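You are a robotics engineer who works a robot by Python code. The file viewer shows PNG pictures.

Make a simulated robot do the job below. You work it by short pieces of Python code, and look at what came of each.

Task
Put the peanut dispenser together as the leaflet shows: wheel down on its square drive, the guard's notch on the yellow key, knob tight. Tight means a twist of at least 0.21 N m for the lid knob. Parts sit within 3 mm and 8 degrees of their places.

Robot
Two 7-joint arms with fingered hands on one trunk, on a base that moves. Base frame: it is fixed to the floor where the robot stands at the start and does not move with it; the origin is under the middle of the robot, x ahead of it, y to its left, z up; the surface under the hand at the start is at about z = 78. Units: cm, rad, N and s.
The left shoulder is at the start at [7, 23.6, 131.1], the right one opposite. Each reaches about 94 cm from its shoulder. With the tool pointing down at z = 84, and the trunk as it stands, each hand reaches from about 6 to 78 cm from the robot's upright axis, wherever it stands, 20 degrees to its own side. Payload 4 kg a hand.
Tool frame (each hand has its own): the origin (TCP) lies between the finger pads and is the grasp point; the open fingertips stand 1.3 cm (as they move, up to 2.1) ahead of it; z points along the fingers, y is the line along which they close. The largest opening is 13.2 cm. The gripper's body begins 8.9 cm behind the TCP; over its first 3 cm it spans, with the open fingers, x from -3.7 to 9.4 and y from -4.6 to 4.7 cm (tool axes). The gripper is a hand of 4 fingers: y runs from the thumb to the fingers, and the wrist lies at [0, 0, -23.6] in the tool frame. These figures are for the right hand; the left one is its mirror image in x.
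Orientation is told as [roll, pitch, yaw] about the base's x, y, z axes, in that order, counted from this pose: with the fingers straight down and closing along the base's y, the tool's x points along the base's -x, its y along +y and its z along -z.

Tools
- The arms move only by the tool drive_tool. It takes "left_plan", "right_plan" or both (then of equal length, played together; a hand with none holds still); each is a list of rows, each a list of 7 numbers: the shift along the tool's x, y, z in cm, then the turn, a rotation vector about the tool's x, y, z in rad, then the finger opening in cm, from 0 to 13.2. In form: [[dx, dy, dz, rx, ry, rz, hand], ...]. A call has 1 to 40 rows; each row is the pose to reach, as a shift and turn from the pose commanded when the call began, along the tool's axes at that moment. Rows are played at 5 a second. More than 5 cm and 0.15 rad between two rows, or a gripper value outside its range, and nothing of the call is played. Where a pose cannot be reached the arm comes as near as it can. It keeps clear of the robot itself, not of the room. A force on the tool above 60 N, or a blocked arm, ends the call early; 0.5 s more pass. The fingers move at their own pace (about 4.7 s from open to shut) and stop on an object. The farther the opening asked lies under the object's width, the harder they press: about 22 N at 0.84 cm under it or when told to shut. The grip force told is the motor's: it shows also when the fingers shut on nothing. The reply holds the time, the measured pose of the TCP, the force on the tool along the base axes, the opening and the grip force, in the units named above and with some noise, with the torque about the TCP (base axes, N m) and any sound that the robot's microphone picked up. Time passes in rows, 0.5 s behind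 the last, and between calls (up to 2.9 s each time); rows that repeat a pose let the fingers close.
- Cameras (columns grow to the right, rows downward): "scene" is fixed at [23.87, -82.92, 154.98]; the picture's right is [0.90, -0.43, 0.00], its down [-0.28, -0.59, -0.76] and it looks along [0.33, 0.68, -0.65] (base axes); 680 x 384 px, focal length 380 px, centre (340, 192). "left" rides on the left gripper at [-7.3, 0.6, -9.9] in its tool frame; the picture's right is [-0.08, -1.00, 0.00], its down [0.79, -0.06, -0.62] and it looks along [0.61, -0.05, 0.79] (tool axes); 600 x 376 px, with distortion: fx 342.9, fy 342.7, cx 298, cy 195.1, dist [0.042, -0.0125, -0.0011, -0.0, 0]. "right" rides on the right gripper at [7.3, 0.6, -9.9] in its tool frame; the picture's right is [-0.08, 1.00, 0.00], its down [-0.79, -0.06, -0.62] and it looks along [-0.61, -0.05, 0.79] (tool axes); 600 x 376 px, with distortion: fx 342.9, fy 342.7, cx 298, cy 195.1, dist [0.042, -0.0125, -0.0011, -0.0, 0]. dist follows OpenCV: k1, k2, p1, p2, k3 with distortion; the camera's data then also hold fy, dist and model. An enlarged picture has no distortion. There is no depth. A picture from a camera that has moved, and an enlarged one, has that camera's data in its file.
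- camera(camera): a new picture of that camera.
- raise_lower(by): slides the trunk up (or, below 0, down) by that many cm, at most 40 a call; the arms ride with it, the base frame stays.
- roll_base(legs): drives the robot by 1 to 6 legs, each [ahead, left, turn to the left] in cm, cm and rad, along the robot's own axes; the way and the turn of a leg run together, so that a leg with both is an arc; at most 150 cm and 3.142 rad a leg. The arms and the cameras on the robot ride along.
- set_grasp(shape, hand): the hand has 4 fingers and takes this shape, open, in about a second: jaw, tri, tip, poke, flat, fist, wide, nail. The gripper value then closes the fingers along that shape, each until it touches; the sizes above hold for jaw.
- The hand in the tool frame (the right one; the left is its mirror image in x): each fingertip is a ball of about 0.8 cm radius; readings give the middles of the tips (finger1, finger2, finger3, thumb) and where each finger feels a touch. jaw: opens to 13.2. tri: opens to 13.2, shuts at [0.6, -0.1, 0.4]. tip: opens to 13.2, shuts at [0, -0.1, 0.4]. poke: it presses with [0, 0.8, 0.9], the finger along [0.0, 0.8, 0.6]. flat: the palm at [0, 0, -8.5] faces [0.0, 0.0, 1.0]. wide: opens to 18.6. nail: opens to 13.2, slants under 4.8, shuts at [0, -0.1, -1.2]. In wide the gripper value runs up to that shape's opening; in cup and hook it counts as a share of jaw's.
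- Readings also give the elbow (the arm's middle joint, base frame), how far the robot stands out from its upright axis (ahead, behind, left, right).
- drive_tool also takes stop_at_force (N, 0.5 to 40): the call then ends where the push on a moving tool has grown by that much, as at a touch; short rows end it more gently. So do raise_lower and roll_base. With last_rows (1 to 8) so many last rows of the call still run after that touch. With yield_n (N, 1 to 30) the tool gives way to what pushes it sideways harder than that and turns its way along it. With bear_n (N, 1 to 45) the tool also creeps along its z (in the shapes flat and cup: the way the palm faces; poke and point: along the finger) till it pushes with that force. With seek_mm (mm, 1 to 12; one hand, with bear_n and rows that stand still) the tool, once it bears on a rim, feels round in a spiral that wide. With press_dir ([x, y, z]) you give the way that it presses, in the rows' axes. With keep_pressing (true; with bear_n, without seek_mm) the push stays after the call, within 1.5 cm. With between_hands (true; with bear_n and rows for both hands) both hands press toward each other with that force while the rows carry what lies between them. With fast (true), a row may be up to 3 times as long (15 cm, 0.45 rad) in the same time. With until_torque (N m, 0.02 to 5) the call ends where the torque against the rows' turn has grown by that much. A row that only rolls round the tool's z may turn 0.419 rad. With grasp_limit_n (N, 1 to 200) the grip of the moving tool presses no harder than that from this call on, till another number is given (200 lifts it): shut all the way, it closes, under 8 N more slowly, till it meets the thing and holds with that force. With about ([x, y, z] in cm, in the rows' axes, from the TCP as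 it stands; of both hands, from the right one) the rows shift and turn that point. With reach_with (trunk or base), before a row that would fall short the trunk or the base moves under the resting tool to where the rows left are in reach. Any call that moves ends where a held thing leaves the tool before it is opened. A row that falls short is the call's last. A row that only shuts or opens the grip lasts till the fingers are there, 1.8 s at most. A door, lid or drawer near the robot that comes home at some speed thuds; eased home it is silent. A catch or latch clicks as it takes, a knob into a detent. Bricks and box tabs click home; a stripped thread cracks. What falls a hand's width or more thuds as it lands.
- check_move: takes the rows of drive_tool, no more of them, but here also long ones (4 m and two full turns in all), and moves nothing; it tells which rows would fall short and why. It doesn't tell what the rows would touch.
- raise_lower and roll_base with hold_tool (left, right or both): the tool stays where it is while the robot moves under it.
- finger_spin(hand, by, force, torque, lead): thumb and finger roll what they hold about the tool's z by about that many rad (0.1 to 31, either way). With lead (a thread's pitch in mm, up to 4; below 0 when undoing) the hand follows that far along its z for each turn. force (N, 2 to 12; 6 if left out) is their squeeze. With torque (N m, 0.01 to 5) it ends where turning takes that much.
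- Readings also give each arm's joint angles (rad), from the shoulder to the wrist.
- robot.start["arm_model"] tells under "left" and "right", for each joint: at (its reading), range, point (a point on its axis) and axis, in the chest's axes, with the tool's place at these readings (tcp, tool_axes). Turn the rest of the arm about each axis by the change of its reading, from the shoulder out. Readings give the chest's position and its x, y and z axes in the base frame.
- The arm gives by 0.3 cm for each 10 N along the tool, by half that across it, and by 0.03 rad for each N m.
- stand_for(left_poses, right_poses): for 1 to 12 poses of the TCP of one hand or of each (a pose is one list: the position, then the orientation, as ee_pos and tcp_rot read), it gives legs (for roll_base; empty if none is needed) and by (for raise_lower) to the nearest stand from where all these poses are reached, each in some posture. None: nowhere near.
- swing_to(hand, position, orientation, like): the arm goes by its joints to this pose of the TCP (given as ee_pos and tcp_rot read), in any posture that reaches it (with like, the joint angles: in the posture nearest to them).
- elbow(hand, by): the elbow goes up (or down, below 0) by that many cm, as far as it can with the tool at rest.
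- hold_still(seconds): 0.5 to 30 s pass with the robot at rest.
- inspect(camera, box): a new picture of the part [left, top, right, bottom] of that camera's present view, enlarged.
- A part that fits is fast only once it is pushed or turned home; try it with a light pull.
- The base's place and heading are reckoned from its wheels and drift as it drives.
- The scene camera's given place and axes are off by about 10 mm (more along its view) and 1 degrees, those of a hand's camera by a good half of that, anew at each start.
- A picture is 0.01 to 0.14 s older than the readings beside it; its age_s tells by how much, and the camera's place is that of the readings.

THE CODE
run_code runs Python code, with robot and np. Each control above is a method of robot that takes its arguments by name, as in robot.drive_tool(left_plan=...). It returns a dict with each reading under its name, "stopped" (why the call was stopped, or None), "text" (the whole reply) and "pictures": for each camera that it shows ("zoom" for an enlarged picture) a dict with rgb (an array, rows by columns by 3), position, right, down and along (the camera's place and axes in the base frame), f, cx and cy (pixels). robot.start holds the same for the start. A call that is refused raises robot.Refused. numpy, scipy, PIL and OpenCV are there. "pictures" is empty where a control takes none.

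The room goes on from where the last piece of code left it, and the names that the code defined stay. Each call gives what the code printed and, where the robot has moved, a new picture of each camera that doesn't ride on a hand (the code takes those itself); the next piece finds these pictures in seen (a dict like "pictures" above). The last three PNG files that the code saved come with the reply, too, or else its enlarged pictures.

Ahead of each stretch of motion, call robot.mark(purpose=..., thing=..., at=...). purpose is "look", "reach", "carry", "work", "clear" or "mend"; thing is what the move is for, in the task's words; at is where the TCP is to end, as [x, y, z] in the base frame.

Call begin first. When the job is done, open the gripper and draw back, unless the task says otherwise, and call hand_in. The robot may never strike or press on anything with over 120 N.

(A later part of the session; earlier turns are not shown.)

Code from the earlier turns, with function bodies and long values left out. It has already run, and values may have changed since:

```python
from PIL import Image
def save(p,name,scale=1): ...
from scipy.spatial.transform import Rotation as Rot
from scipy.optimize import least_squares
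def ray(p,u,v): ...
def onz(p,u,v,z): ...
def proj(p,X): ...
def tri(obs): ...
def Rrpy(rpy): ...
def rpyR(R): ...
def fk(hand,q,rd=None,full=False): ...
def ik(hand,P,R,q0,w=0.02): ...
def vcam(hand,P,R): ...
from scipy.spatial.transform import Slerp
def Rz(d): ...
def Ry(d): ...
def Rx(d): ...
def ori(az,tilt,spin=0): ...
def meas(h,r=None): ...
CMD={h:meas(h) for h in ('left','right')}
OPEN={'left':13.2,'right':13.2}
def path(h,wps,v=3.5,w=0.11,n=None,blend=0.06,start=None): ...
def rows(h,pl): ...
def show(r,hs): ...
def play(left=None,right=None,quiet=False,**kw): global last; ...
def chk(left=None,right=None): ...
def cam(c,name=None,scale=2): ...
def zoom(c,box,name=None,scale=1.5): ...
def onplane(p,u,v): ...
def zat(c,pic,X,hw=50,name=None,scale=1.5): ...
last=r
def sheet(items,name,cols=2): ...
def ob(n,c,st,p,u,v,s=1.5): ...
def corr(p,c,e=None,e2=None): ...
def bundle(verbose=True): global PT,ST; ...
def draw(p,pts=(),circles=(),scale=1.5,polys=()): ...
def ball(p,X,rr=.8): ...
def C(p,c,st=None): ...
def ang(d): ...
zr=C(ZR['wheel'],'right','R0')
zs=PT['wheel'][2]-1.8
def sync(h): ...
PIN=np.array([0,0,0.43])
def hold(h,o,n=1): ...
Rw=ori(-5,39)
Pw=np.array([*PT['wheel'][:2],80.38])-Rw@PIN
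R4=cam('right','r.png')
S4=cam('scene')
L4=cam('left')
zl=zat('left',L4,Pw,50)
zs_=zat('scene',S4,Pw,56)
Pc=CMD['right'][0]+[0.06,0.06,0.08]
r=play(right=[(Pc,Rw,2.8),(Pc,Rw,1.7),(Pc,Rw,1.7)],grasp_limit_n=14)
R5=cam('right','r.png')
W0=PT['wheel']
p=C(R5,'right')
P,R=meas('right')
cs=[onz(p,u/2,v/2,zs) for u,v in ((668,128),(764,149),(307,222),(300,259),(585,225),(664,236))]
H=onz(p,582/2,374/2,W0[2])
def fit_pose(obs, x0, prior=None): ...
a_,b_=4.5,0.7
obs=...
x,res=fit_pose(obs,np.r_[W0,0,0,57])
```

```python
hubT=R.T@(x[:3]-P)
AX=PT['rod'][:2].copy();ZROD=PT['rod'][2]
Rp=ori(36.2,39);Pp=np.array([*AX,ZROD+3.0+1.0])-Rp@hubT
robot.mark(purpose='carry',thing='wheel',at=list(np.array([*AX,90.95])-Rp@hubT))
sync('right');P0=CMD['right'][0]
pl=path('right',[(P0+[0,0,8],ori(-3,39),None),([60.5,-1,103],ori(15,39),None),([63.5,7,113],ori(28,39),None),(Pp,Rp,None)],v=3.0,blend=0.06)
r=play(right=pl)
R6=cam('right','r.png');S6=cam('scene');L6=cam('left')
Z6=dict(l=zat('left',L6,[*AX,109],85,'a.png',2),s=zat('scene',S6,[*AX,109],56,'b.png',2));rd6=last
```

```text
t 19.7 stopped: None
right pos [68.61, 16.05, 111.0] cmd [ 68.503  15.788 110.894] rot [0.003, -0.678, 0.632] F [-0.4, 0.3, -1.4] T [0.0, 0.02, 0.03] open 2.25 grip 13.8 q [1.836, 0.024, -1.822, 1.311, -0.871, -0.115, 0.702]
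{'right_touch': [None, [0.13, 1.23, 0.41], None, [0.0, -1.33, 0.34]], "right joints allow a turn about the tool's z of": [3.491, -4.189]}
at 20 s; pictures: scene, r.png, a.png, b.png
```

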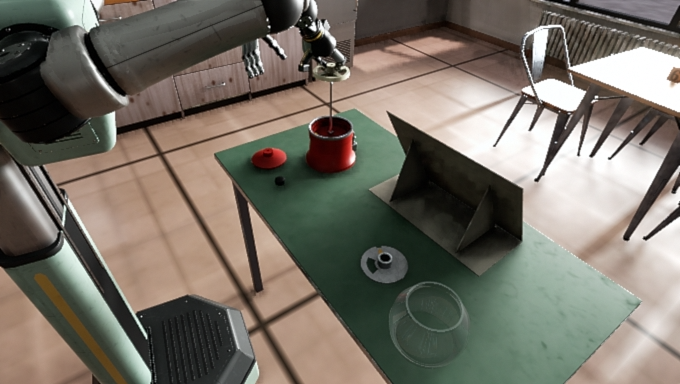

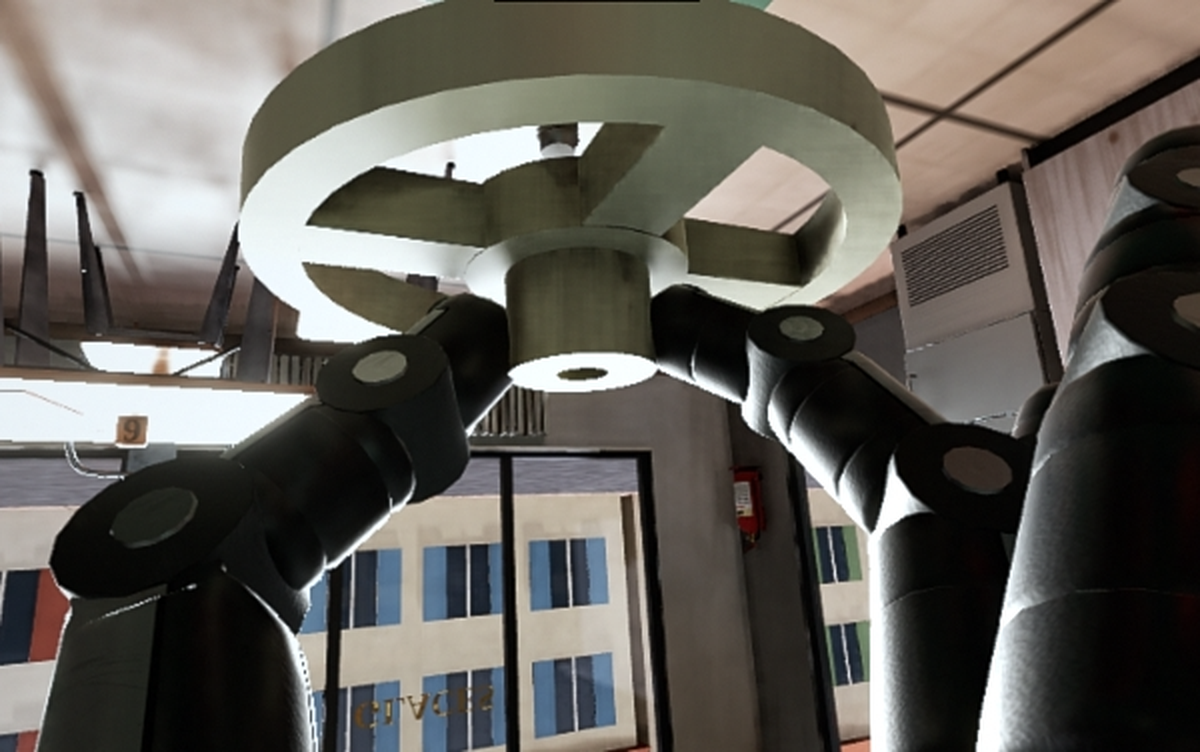

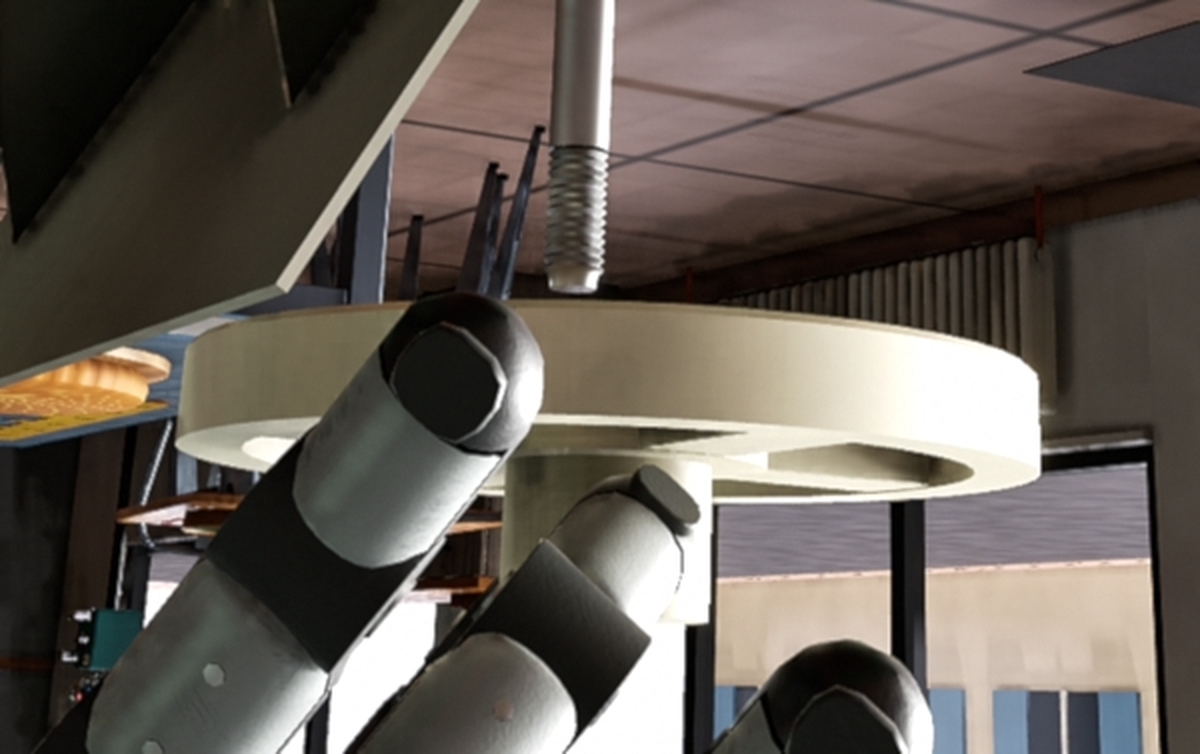

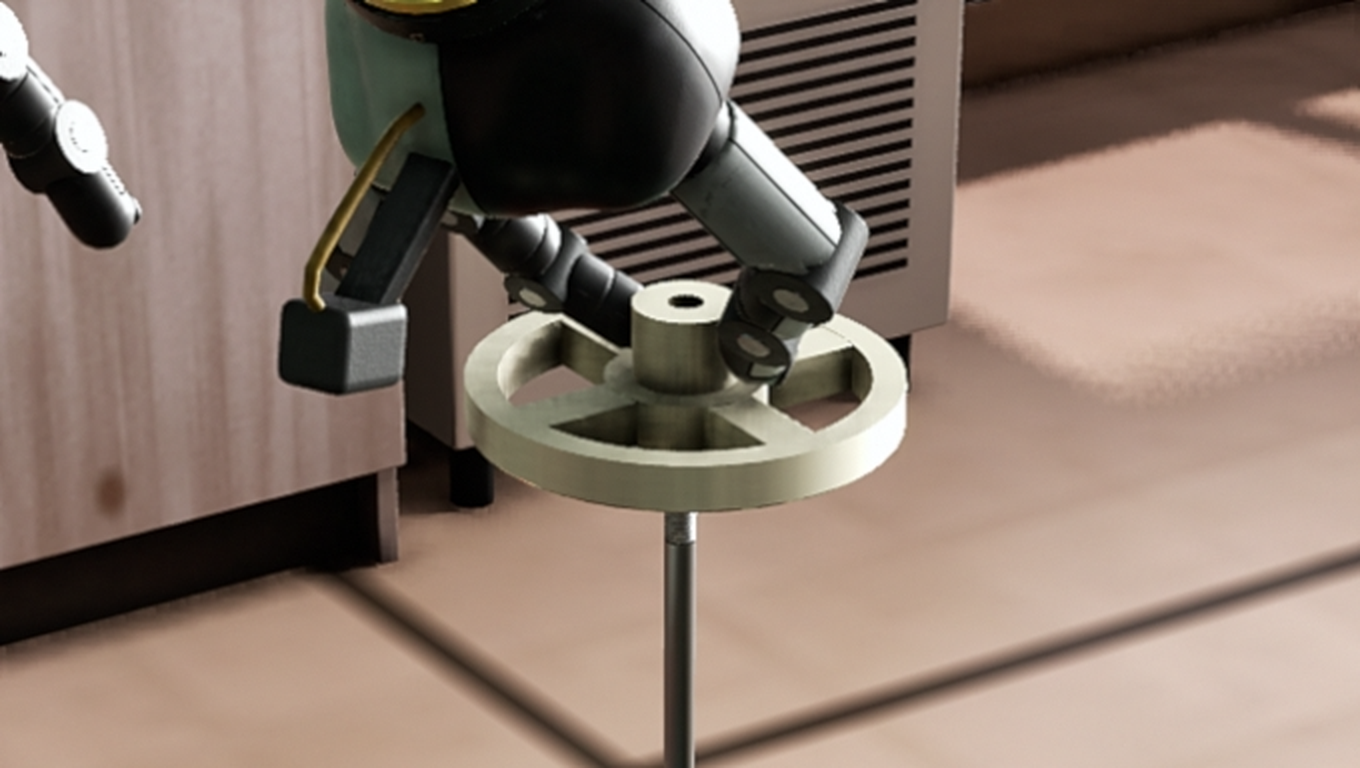

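```python
Z6['r']=zoom('right',[170,50,410,200],'a.png',2)
pr_=C(R6,'right');pl_=C(Z6['l'],'left');ps_=C(Z6['s'],'scene')
print('rod pred',proj(pr_,PT['rod'])*2,proj(pl_,PT['rod'])*2)
rod,e=tri([(pr_,559/2,150/2),(pl_,573/2,288/2)]);print('rod',rod,e)
def lat(p,u,v):
    o,d=ray(p,u,v);n=np.array([-d[1],d[0]]);n/=np.linalg.norm(n);return n,n@o[:2]
def axis2(obs):
    L=[lat(*o) for o in obs];A=np.array([l[0] for l in L]);b=np.array([l[1] for l in L]);x=np.linalg.lstsq(A,b,rcond=None)[0];return x,A@x-b
print('hub',axis2([(pr_,582/2,374/2),(pl_,607.5/2,490/2)]),axis2([(pr_,582/2,374/2),(pl_,607.5/2,490/2),(ps_,685.5/2,301/2)]))
obs2=[(pr_,m,u,v) for _,m,u,v in obs]
x,res=fit_pose(obs2,np.r_[AX,111,0,0,99]);print(x)
obs3=obs2+[(ps_,(0,0,0),685.5/2,301/2),(ps_,(-a_,b_,-1.8),768/2,443/2),(ps_,(-b_,a_,-1.8),549/2,427/2),(ps_,(b_,a_,-1.8),513/2,405/2),(ps_,(-a_,-b_,-1.8),817/2,430/2)]
x,res=fit_pose(obs3,x,prior=lambda x:[(lat(pl_,607.5/2,490/2)[0]@x[:2]-lat(pl_,607.5/2,490/2)[1])/.02]);print(x,res)
Image.fromarray(draw(pl_,circles=[(x[:3],1.31),(x[:3]-[0,0,1.8],5.42),(x[:3]-[0,0,3],5.42)],scale=2)).save('b.png')
```

```text
rod pred [[560.742 155.955]] [[574.211 288.319]]
rod [ 68.482  15.673 107.308] [0.04, 0.04]
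hub (array([68.829, 16.155]), array([ 0., -0.])) (array([68.817, 16.159]), array([ 0.011, -0.006, -0.012]))
[ 68.59   16.001 111.411  -0.001   0.008  99.823]
[ 68.81   16.125 111.32   -0.012  -0.013  98.351] [ 2.069  1.427  2.755  1.992  0.752  0.942 -1.341  0.925 -0.507 -1.394 -1.822  0.677 -2.585  1.041  0.431  2.138 -1.58   1.832 -1.999  0.572  0.883
  1.755 -1.666  1.761 -1.686]
at 20 s; pictures: a.png, b.png
```

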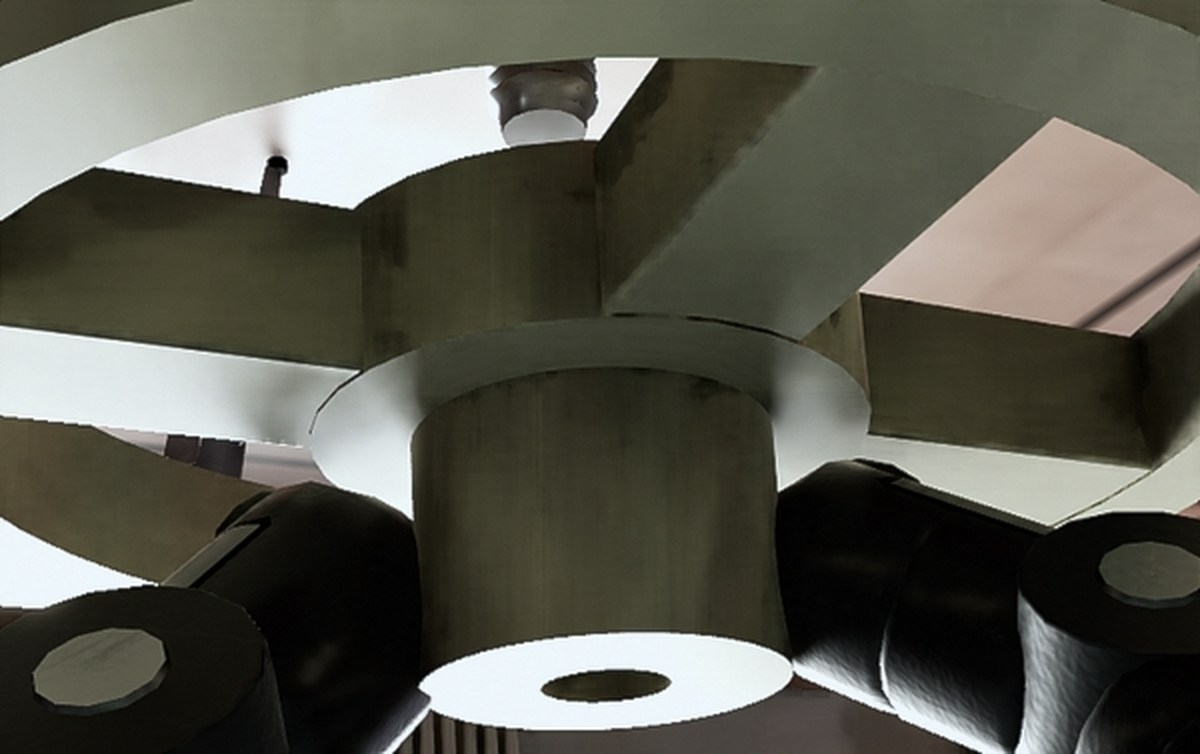

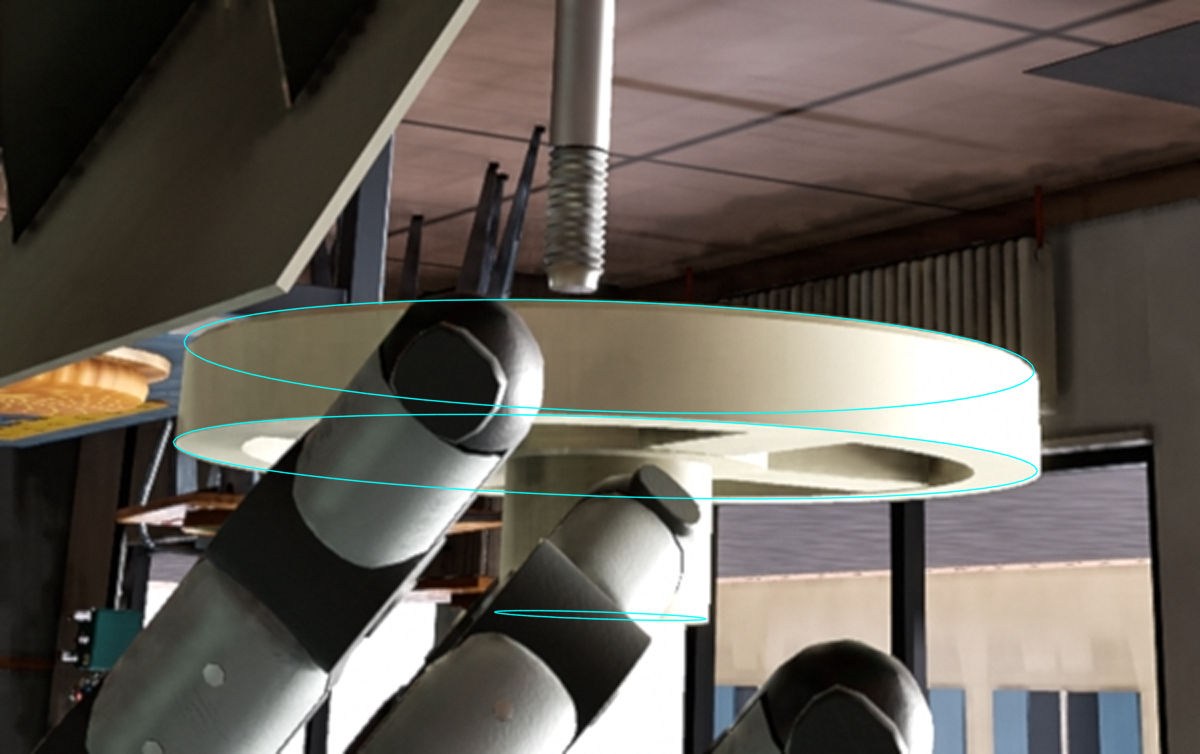

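```python
P,R=meas('right');hubT=R.T@(np.array([68.825,16.155,111.33])-P);print(hubT)
AX=np.array([68.485,15.69])
sync('right');P0=CMD['right'][0];d=np.array([-0.31,-0.40,0])
r=play(right=[(P0+d*.6+[0,0,-.3],Rp,1.7),(P0+d+[0,0,-.8],Rp,1.7),(P0+d+[0,0,-1.3],Rp,1.7),(P0+d+[0,0,-1.6],Rp,1.7)],stop_at_force=5)
P,R=meas('right');print('hub by readings',P+R@hubT,AX)
L7=cam('left');Z7=dict(l=zat('left',L7,[*AX,108],85,'a.png',2),r=zoom('right',[170,50,410,200],'b.png',2))
```

```text
[-0.39  -0.042 -0.109]
t 21.0 stopped: None
right pos [68.18, 15.43, 109.27] cmd [ 68.3   15.65 109.4 ] rot [0.003, -0.678, 0.634] F [0.0, 0.5, -0.8] T [0.01, 0.0, 0.02] open 2.25 grip 14.0 q [1.822, 0.042, -1.852, 1.349, -0.838, -0.141, 0.716]
{'right_touch': [None, [0.15, 1.18, 0.39], None, [0.02, -1.5, 0.31]], "right joints allow a turn about the tool's z of": [3.491, -4.189]}
hub by readings [ 68.395  15.535 109.6  ] [68.485 15.69 ]
at 21 s; pictures: scene, a.png, b.png
```

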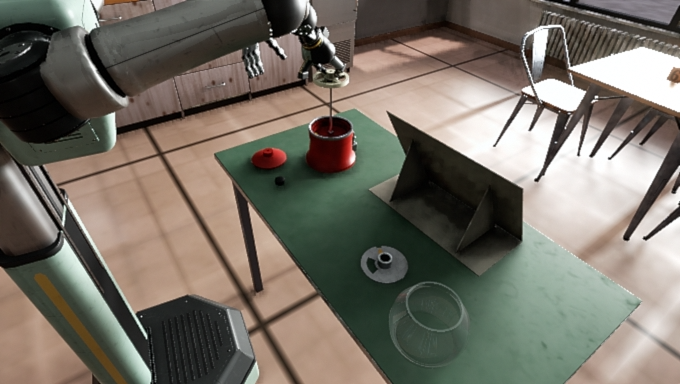

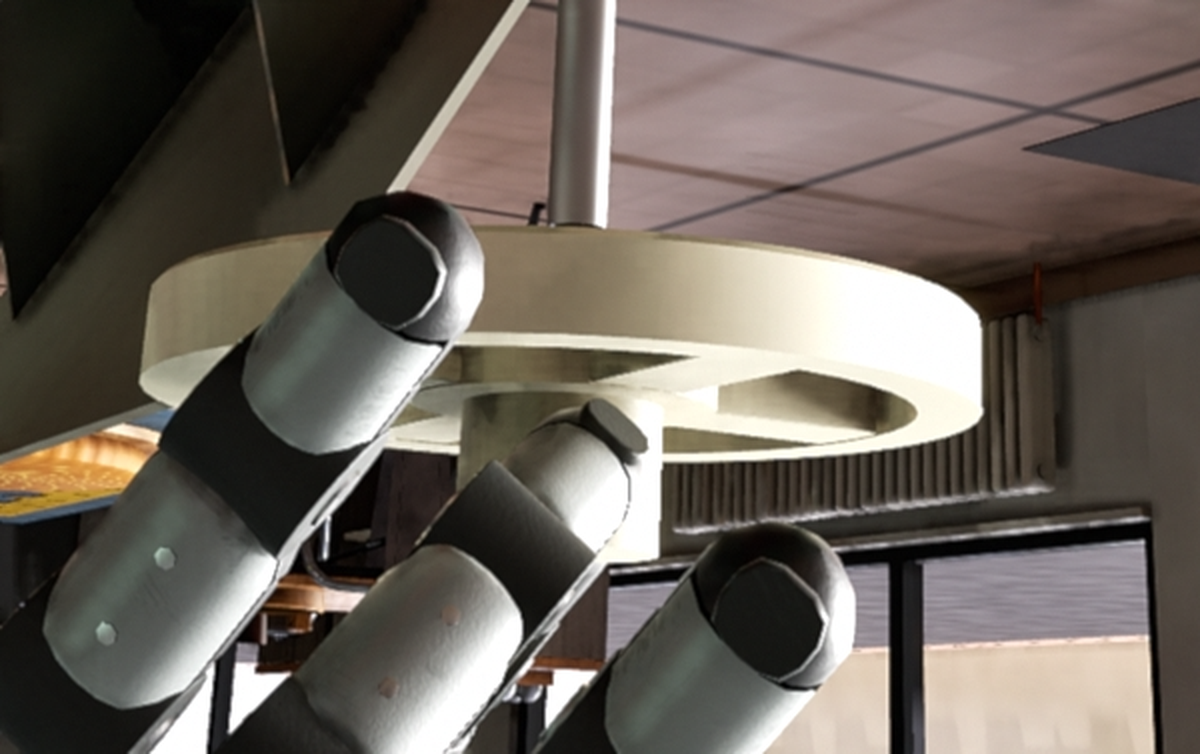

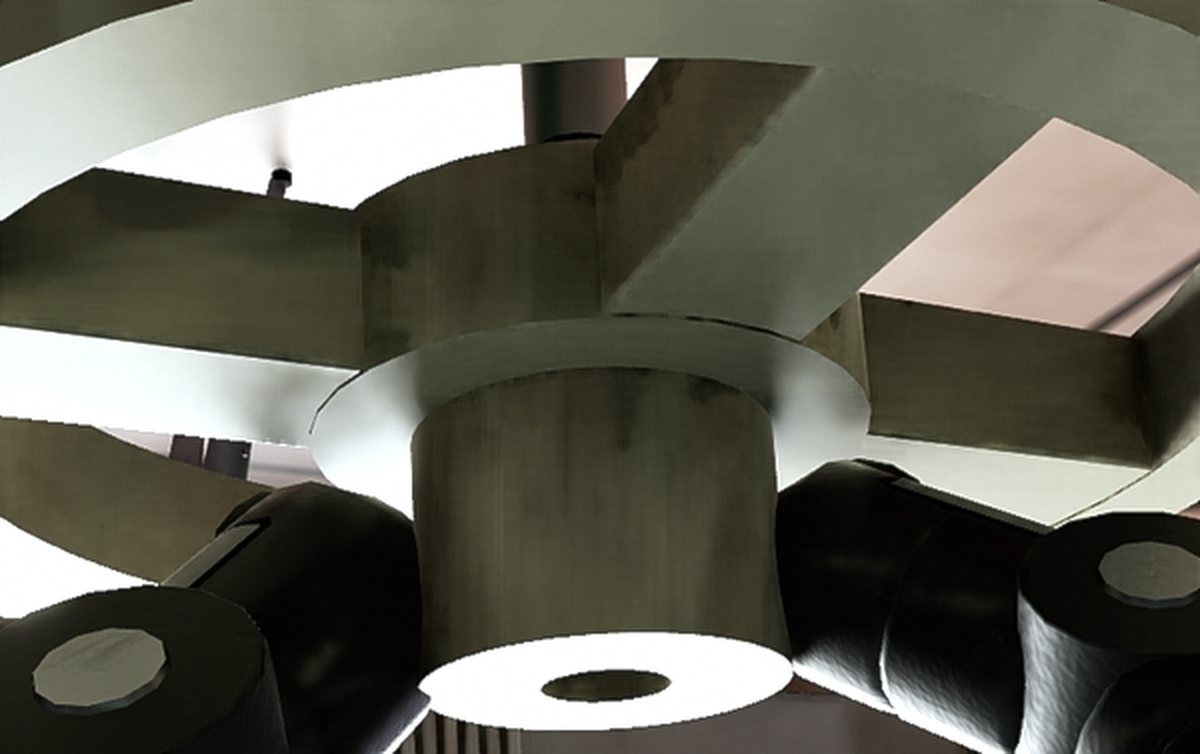

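```python
sync('right');P0=CMD['right'][0];d=np.array([0.08,0.09,0])
r=play(right=[(P0+d+[0,0,-z],Rp,1.7) for z in (0.2,0.5,0.8,1.1,1.5,2.0,2.5,3.0,3.5)],stop_at_force=5)
P,R=meas('right');print('hub by readings',P+R@hubT,AX)
R8=cam('right','r.png')
```

```text
t 23.1 stopped: None
right pos [68.24, 15.61, 105.72] cmd [ 68.26  15.52 105.77] rot [0.003, -0.678, 0.634] F [0.9, -0.2, -0.7] T [-0.01, 0.0, 0.0] open 2.25 grip 14.1 q [1.763, 0.031, -1.878, 1.333, -0.796, -0.182, 0.691]
{'right_touch': [None, [0.11, 1.16, 0.4], None, [0.06, -1.36, 0.25]], "right joints allow a turn about the tool's z of": [3.665, -4.189]}
hub by readings [ 68.455  15.715 106.05 ] [68.485 15.69 ]
at 23 s; pictures: scene, r.png
```

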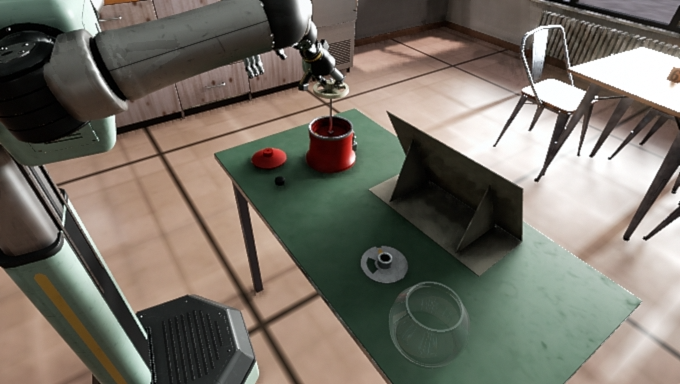

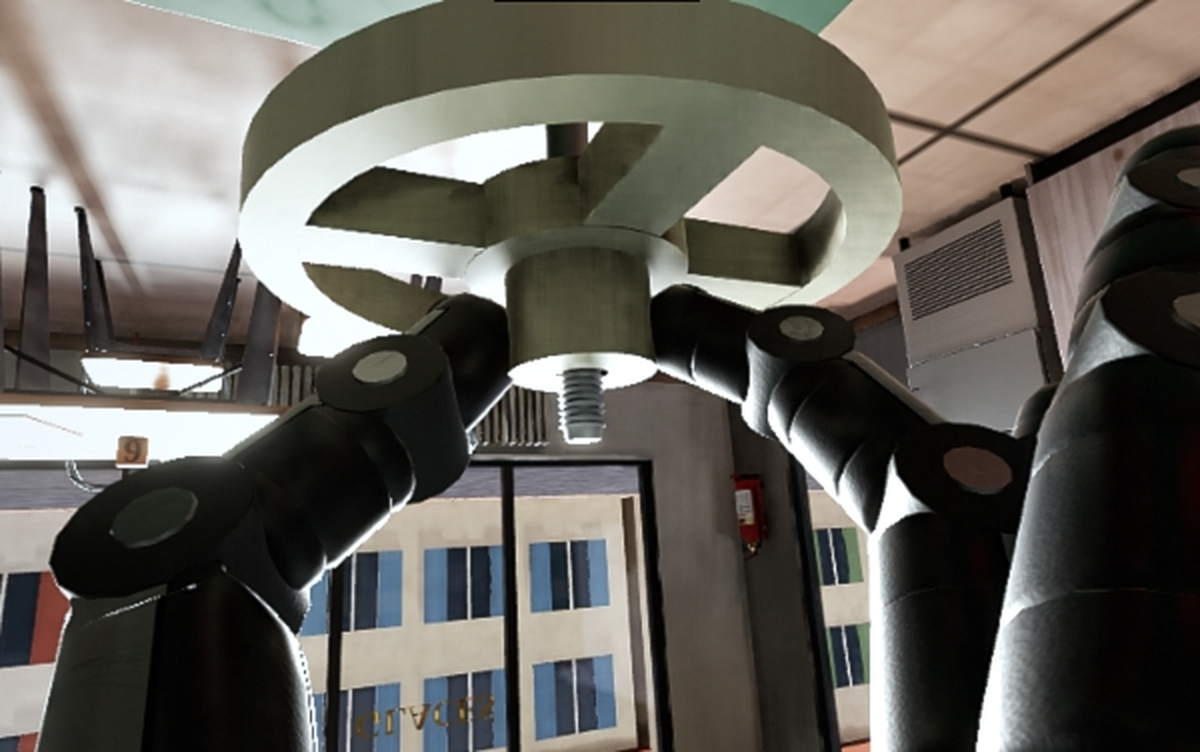

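```python
sync('right');P0=CMD['right'][0]
def down(h,dz,o=None,step=0.5,d=(0,0),R=None):
    P0,R0_=CMD[h];n=max(2,int(np.ceil(abs(dz)/step)));R=R0_ if R is None else R;sl=Slerp([0,1],Rot.from_matrix([R0_,R]))
    return [(P0+np.array([d[0]*min(1,(i+1)/min(n,3)),d[1]*min(1,(i+1)/min(n,3)),-dz*(i+1)/n]),sl(min(1,(i+1)/min(n,3))).as_matrix(),OPEN[h] if o is None else o) for i in range(n)]
r=play(right=down('right',12.8,d=(0.02,0)),stop_at_force=6)
P,R=meas('right');print('hub by readings',P+R@hubT,AX)
R9=cam('right','r.png');L9=cam('left','l.png');Z9=dict(r=zoom('right',[170,50,410,200],'b.png',2))
```

```text
t 28.7 stopped: None
right pos [68.31, 15.52, 93.0] cmd [68.26 15.61 92.92] rot [0.003, -0.678, 0.634] F [-0.1, 0.0, -0.5] T [-0.01, -0.02, 0.01] open 2.24 grip 14.0 q [1.548, -0.019, -2.014, 1.208, -0.586, -0.267, 0.588]
{'right_touch': [None, [0.1, 1.27, 0.44], None, [-0.09, -1.34, 0.44]], "right joints allow a turn about the tool's z of": [4.189, -4.014]}
hub by readings [68.525 15.625 93.33 ] [68.485 15.69 ]
at 29 s; pictures: scene, r.png, l.png, b.png
```

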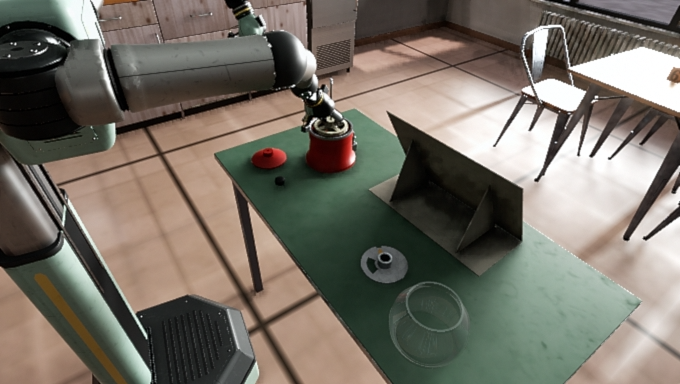

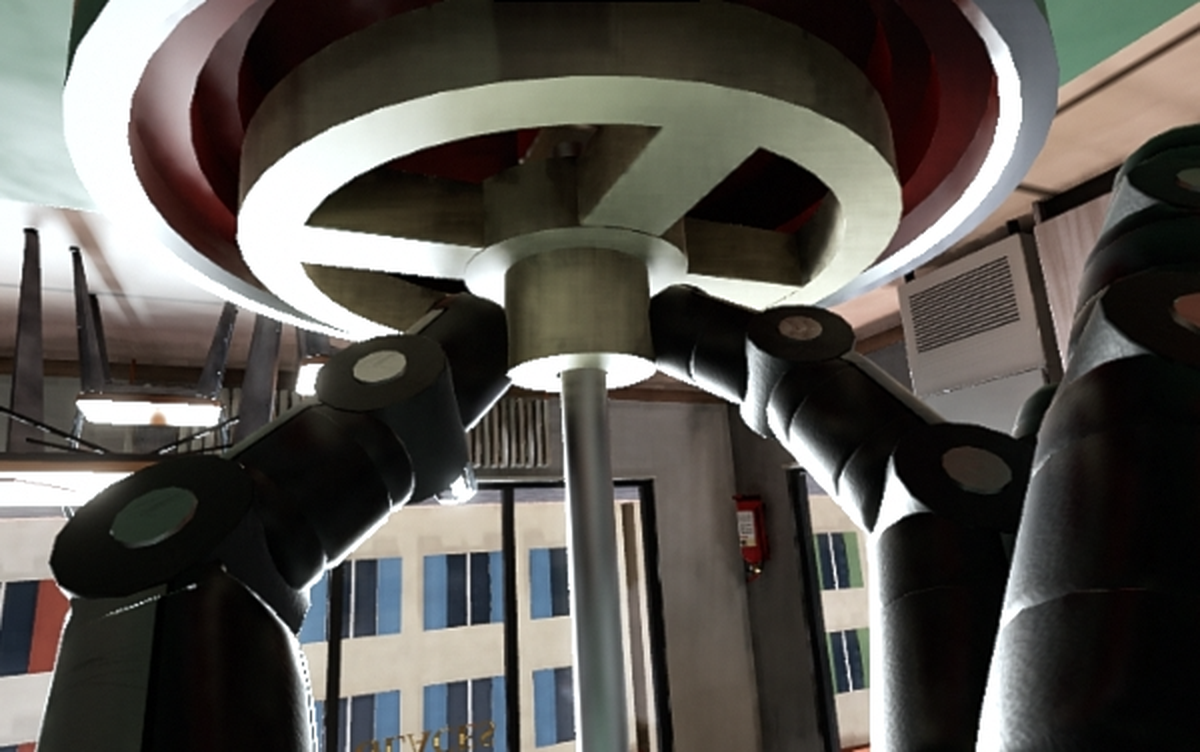

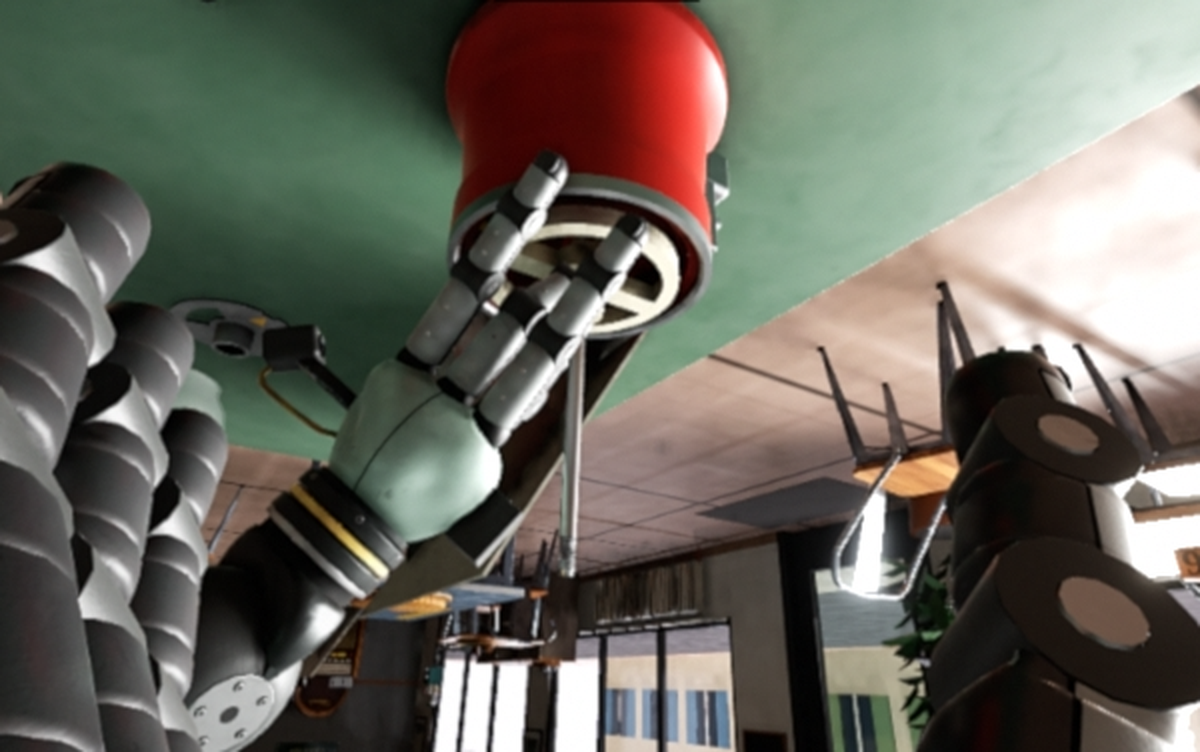

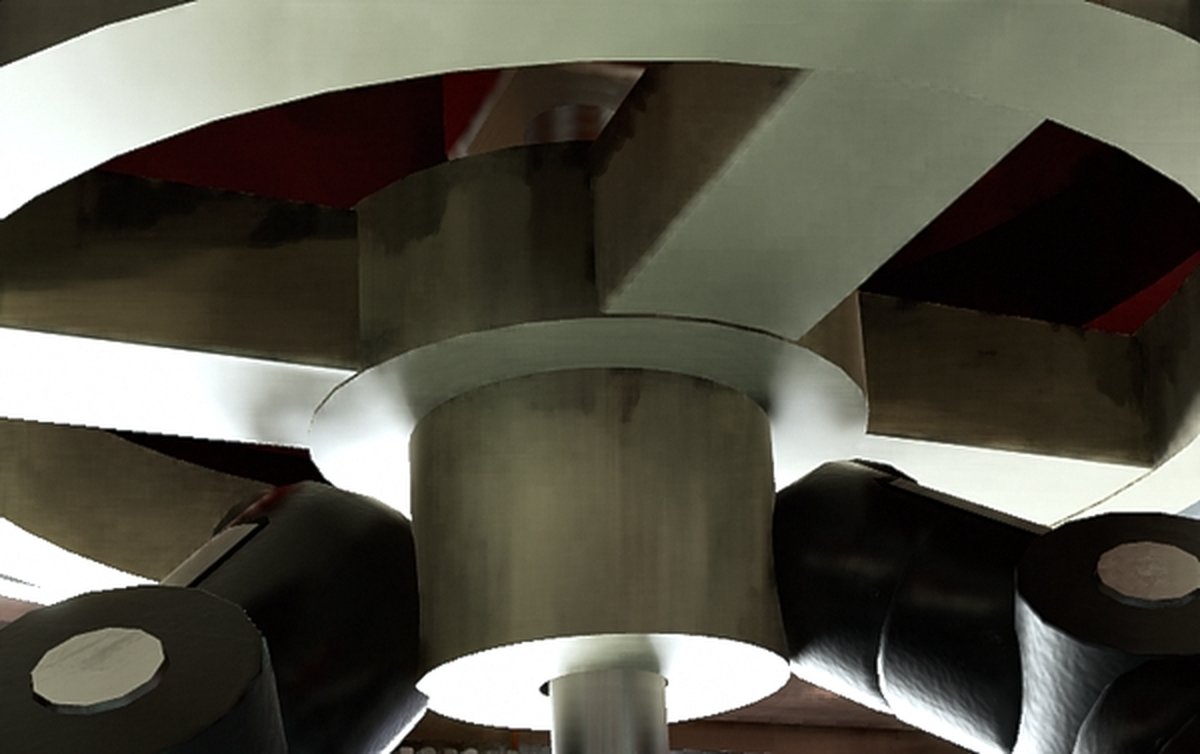

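```python
sync('right')
robot.mark(purpose='work',thing='wheel',at=[68.28,15.57,90.7])
r=play(right=down('right',2.7,d=(-0.02,0.04),step=0.22),stop_at_force=5)
P,R=meas('right');print('hub by readings',P+R@hubT,AX)
R10=cam('right','r.png');L10=cam('left');S10=cam('scene');Z10=dict(l=zat('left',L10,[*AX,91],85,'a.png',2),s=zat('scene',S10,[*AX,91],56,'b.png',2))
```

```text
t 31.6 stopped: None
right pos [68.27, 15.55, 90.66] cmd [68.29 15.56 90.3 ] rot [0.002, -0.679, 0.631] F [-0.5, -2.3, 3.1] T [-0.02, -0.02, -0.02] open 2.24 grip 13.8 q [1.499, -0.037, -2.033, 1.161, -0.548, -0.276, 0.559]
{'right_touch': [None, [0.07, 1.21, 0.4], None, [0.09, -1.31, 0.34]], "right joints allow a turn about the tool's z of": [4.189, -4.014]}
hub by readings [68.485 15.655 90.99 ] [68.485 15.69 ]
at 32 s; pictures: scene, r.png, a.png, b.png
```

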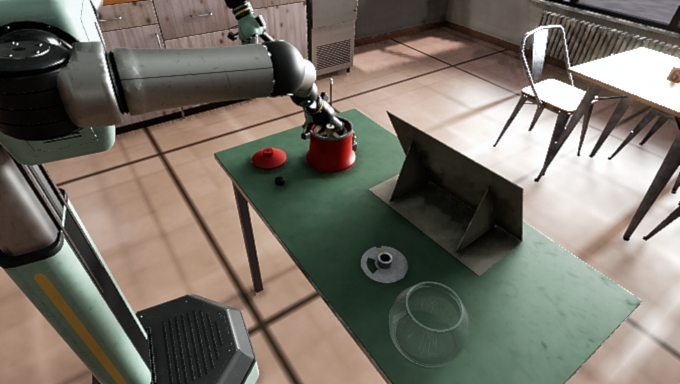

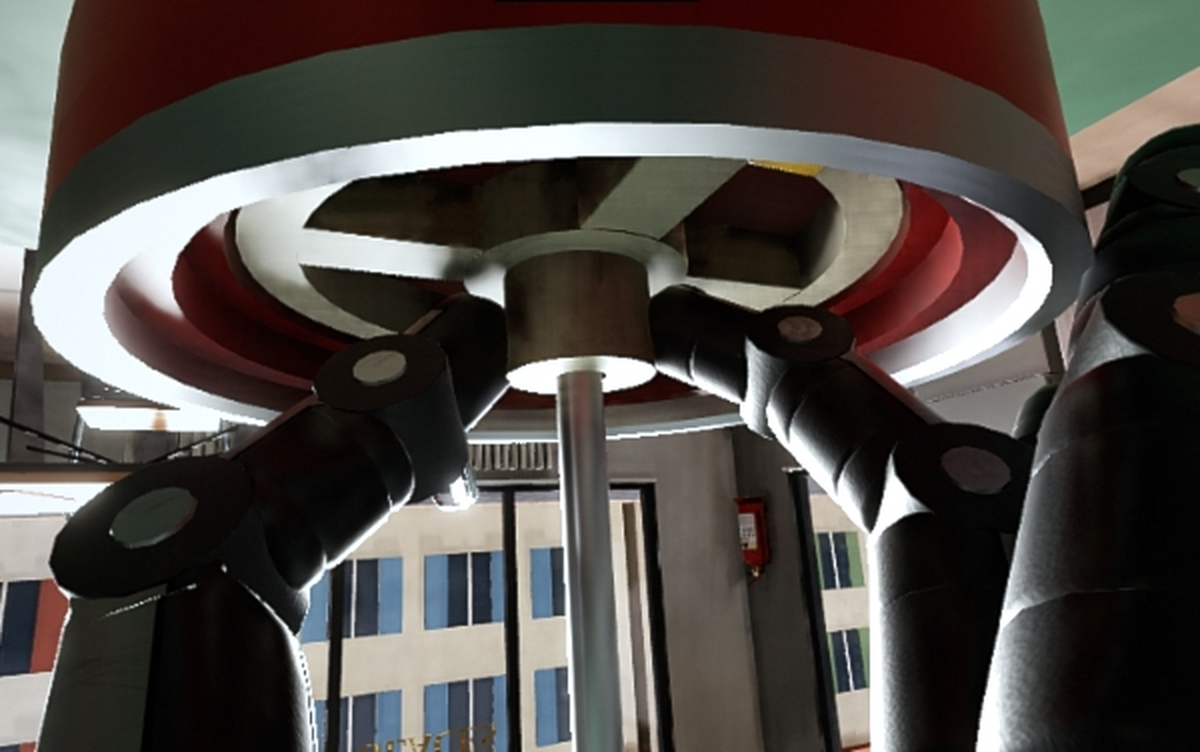

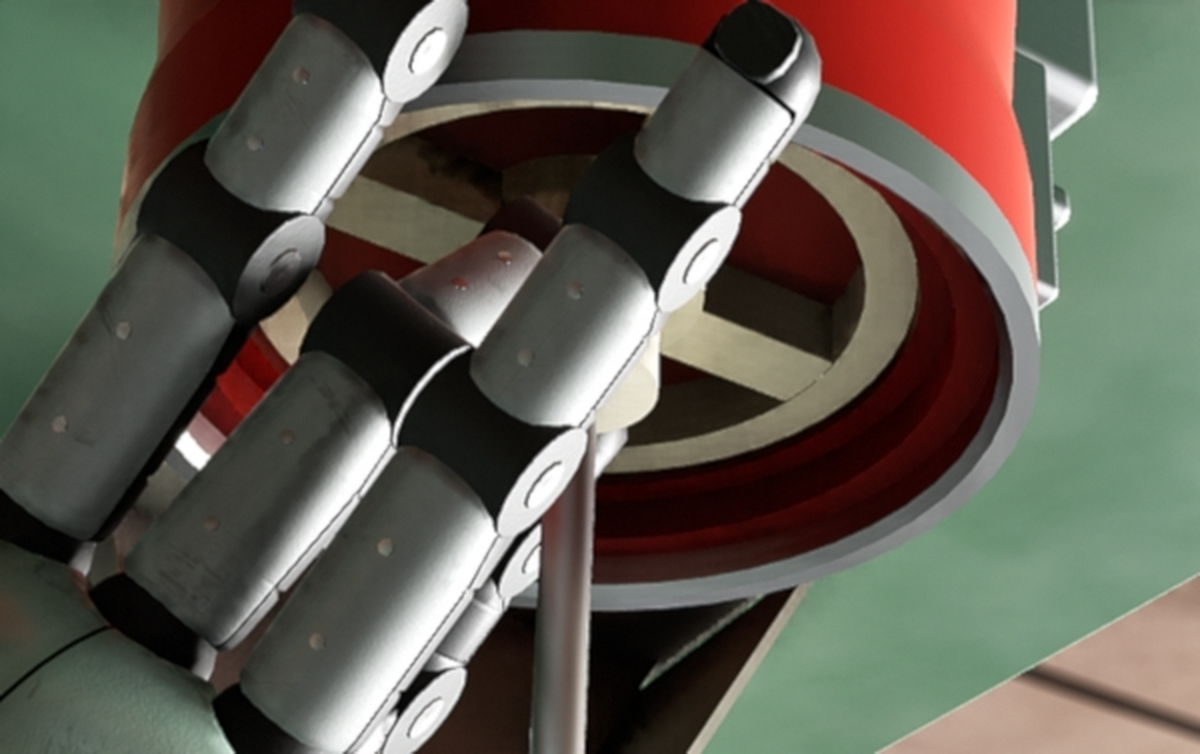

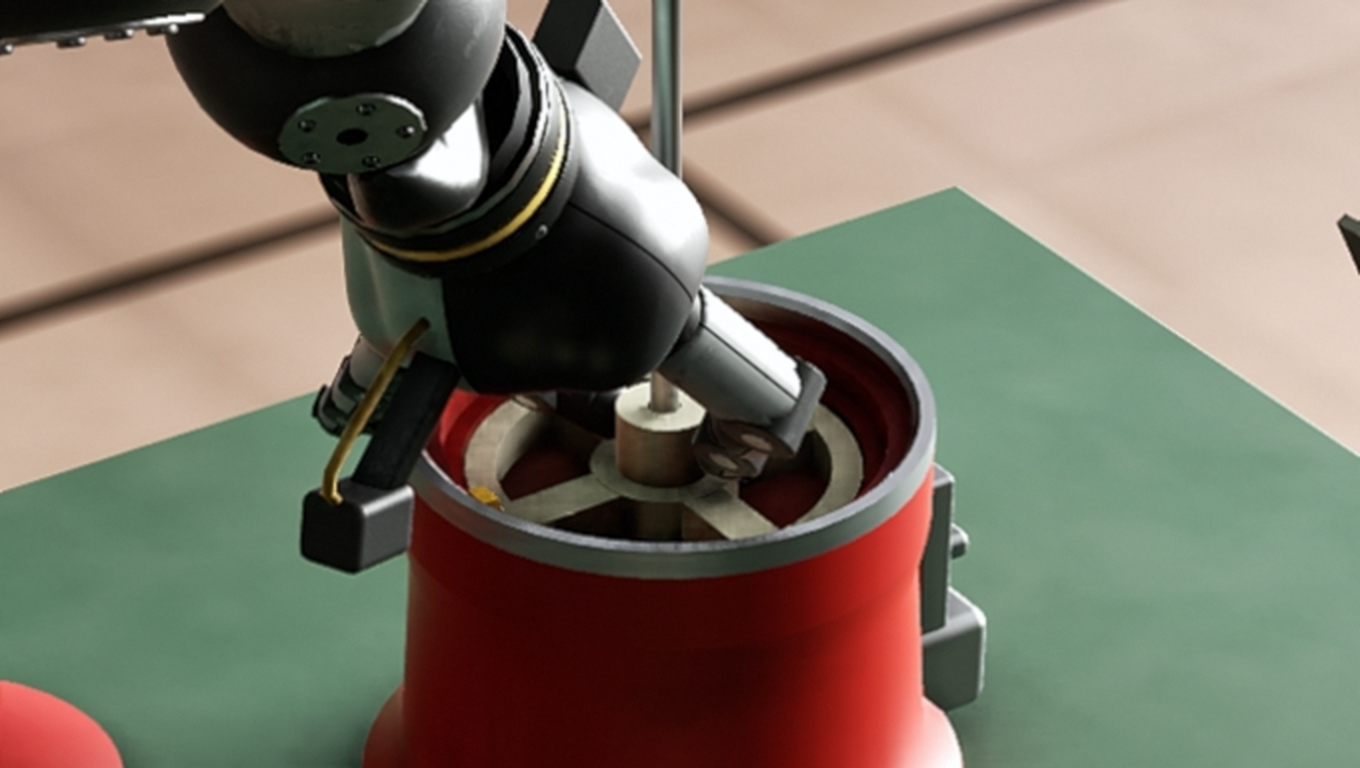

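```python
sync('right');P0=CMD['right'][0]
robot.mark(purpose='clear',thing='wheel',at=[61,9,98])
r=play(right=[(P0+[0,0,.15],Rp,3.0),(P0+[0,0,.35],Rp,4.2)],quiet=True)
Rg=ori(-55,37);Pg=np.array([*PT['guard'][:2],80.05])-Rg@PIN
robot.mark(purpose='reach',thing='guard',at=list(Pg))
pl=path('right',[([66.8,14.5,95],Rp,4.4),([61,9.5,98],ori(32,39),5),([58,-12,96],ori(-15,38),5.6),(Pg+[-0.8,1.2,5],Rg,5.6)],blend=0.04)
r=play(right=pl)
R11=cam('right','r.png');L11=cam('left');S11=cam('scene');Z11=dict(l=zat('left',L11,[*AX,90],75,'a.png',2),r=zat('right',C(R11,'right'),PT['guard'],70,'b.png',1.5))
```

```text
t 37.2 stopped: None
right pos [60.8, -30.96, 85.18] cmd [ 60.859 -31.082  85.393] rot [-0.001, -0.644, -0.962] F [-0.7, 0.7, 0.2] T [0.03, 0.0, -0.04] open 5.55 grip 0.1 q [1.529, 0.428, -2.175, 1.484, -1.269, -0.559, 2.126]
{"right joints allow a turn about the tool's z of": [1.047, -5.236]}
at 37 s; pictures: scene, r.png, a.png, b.png
```

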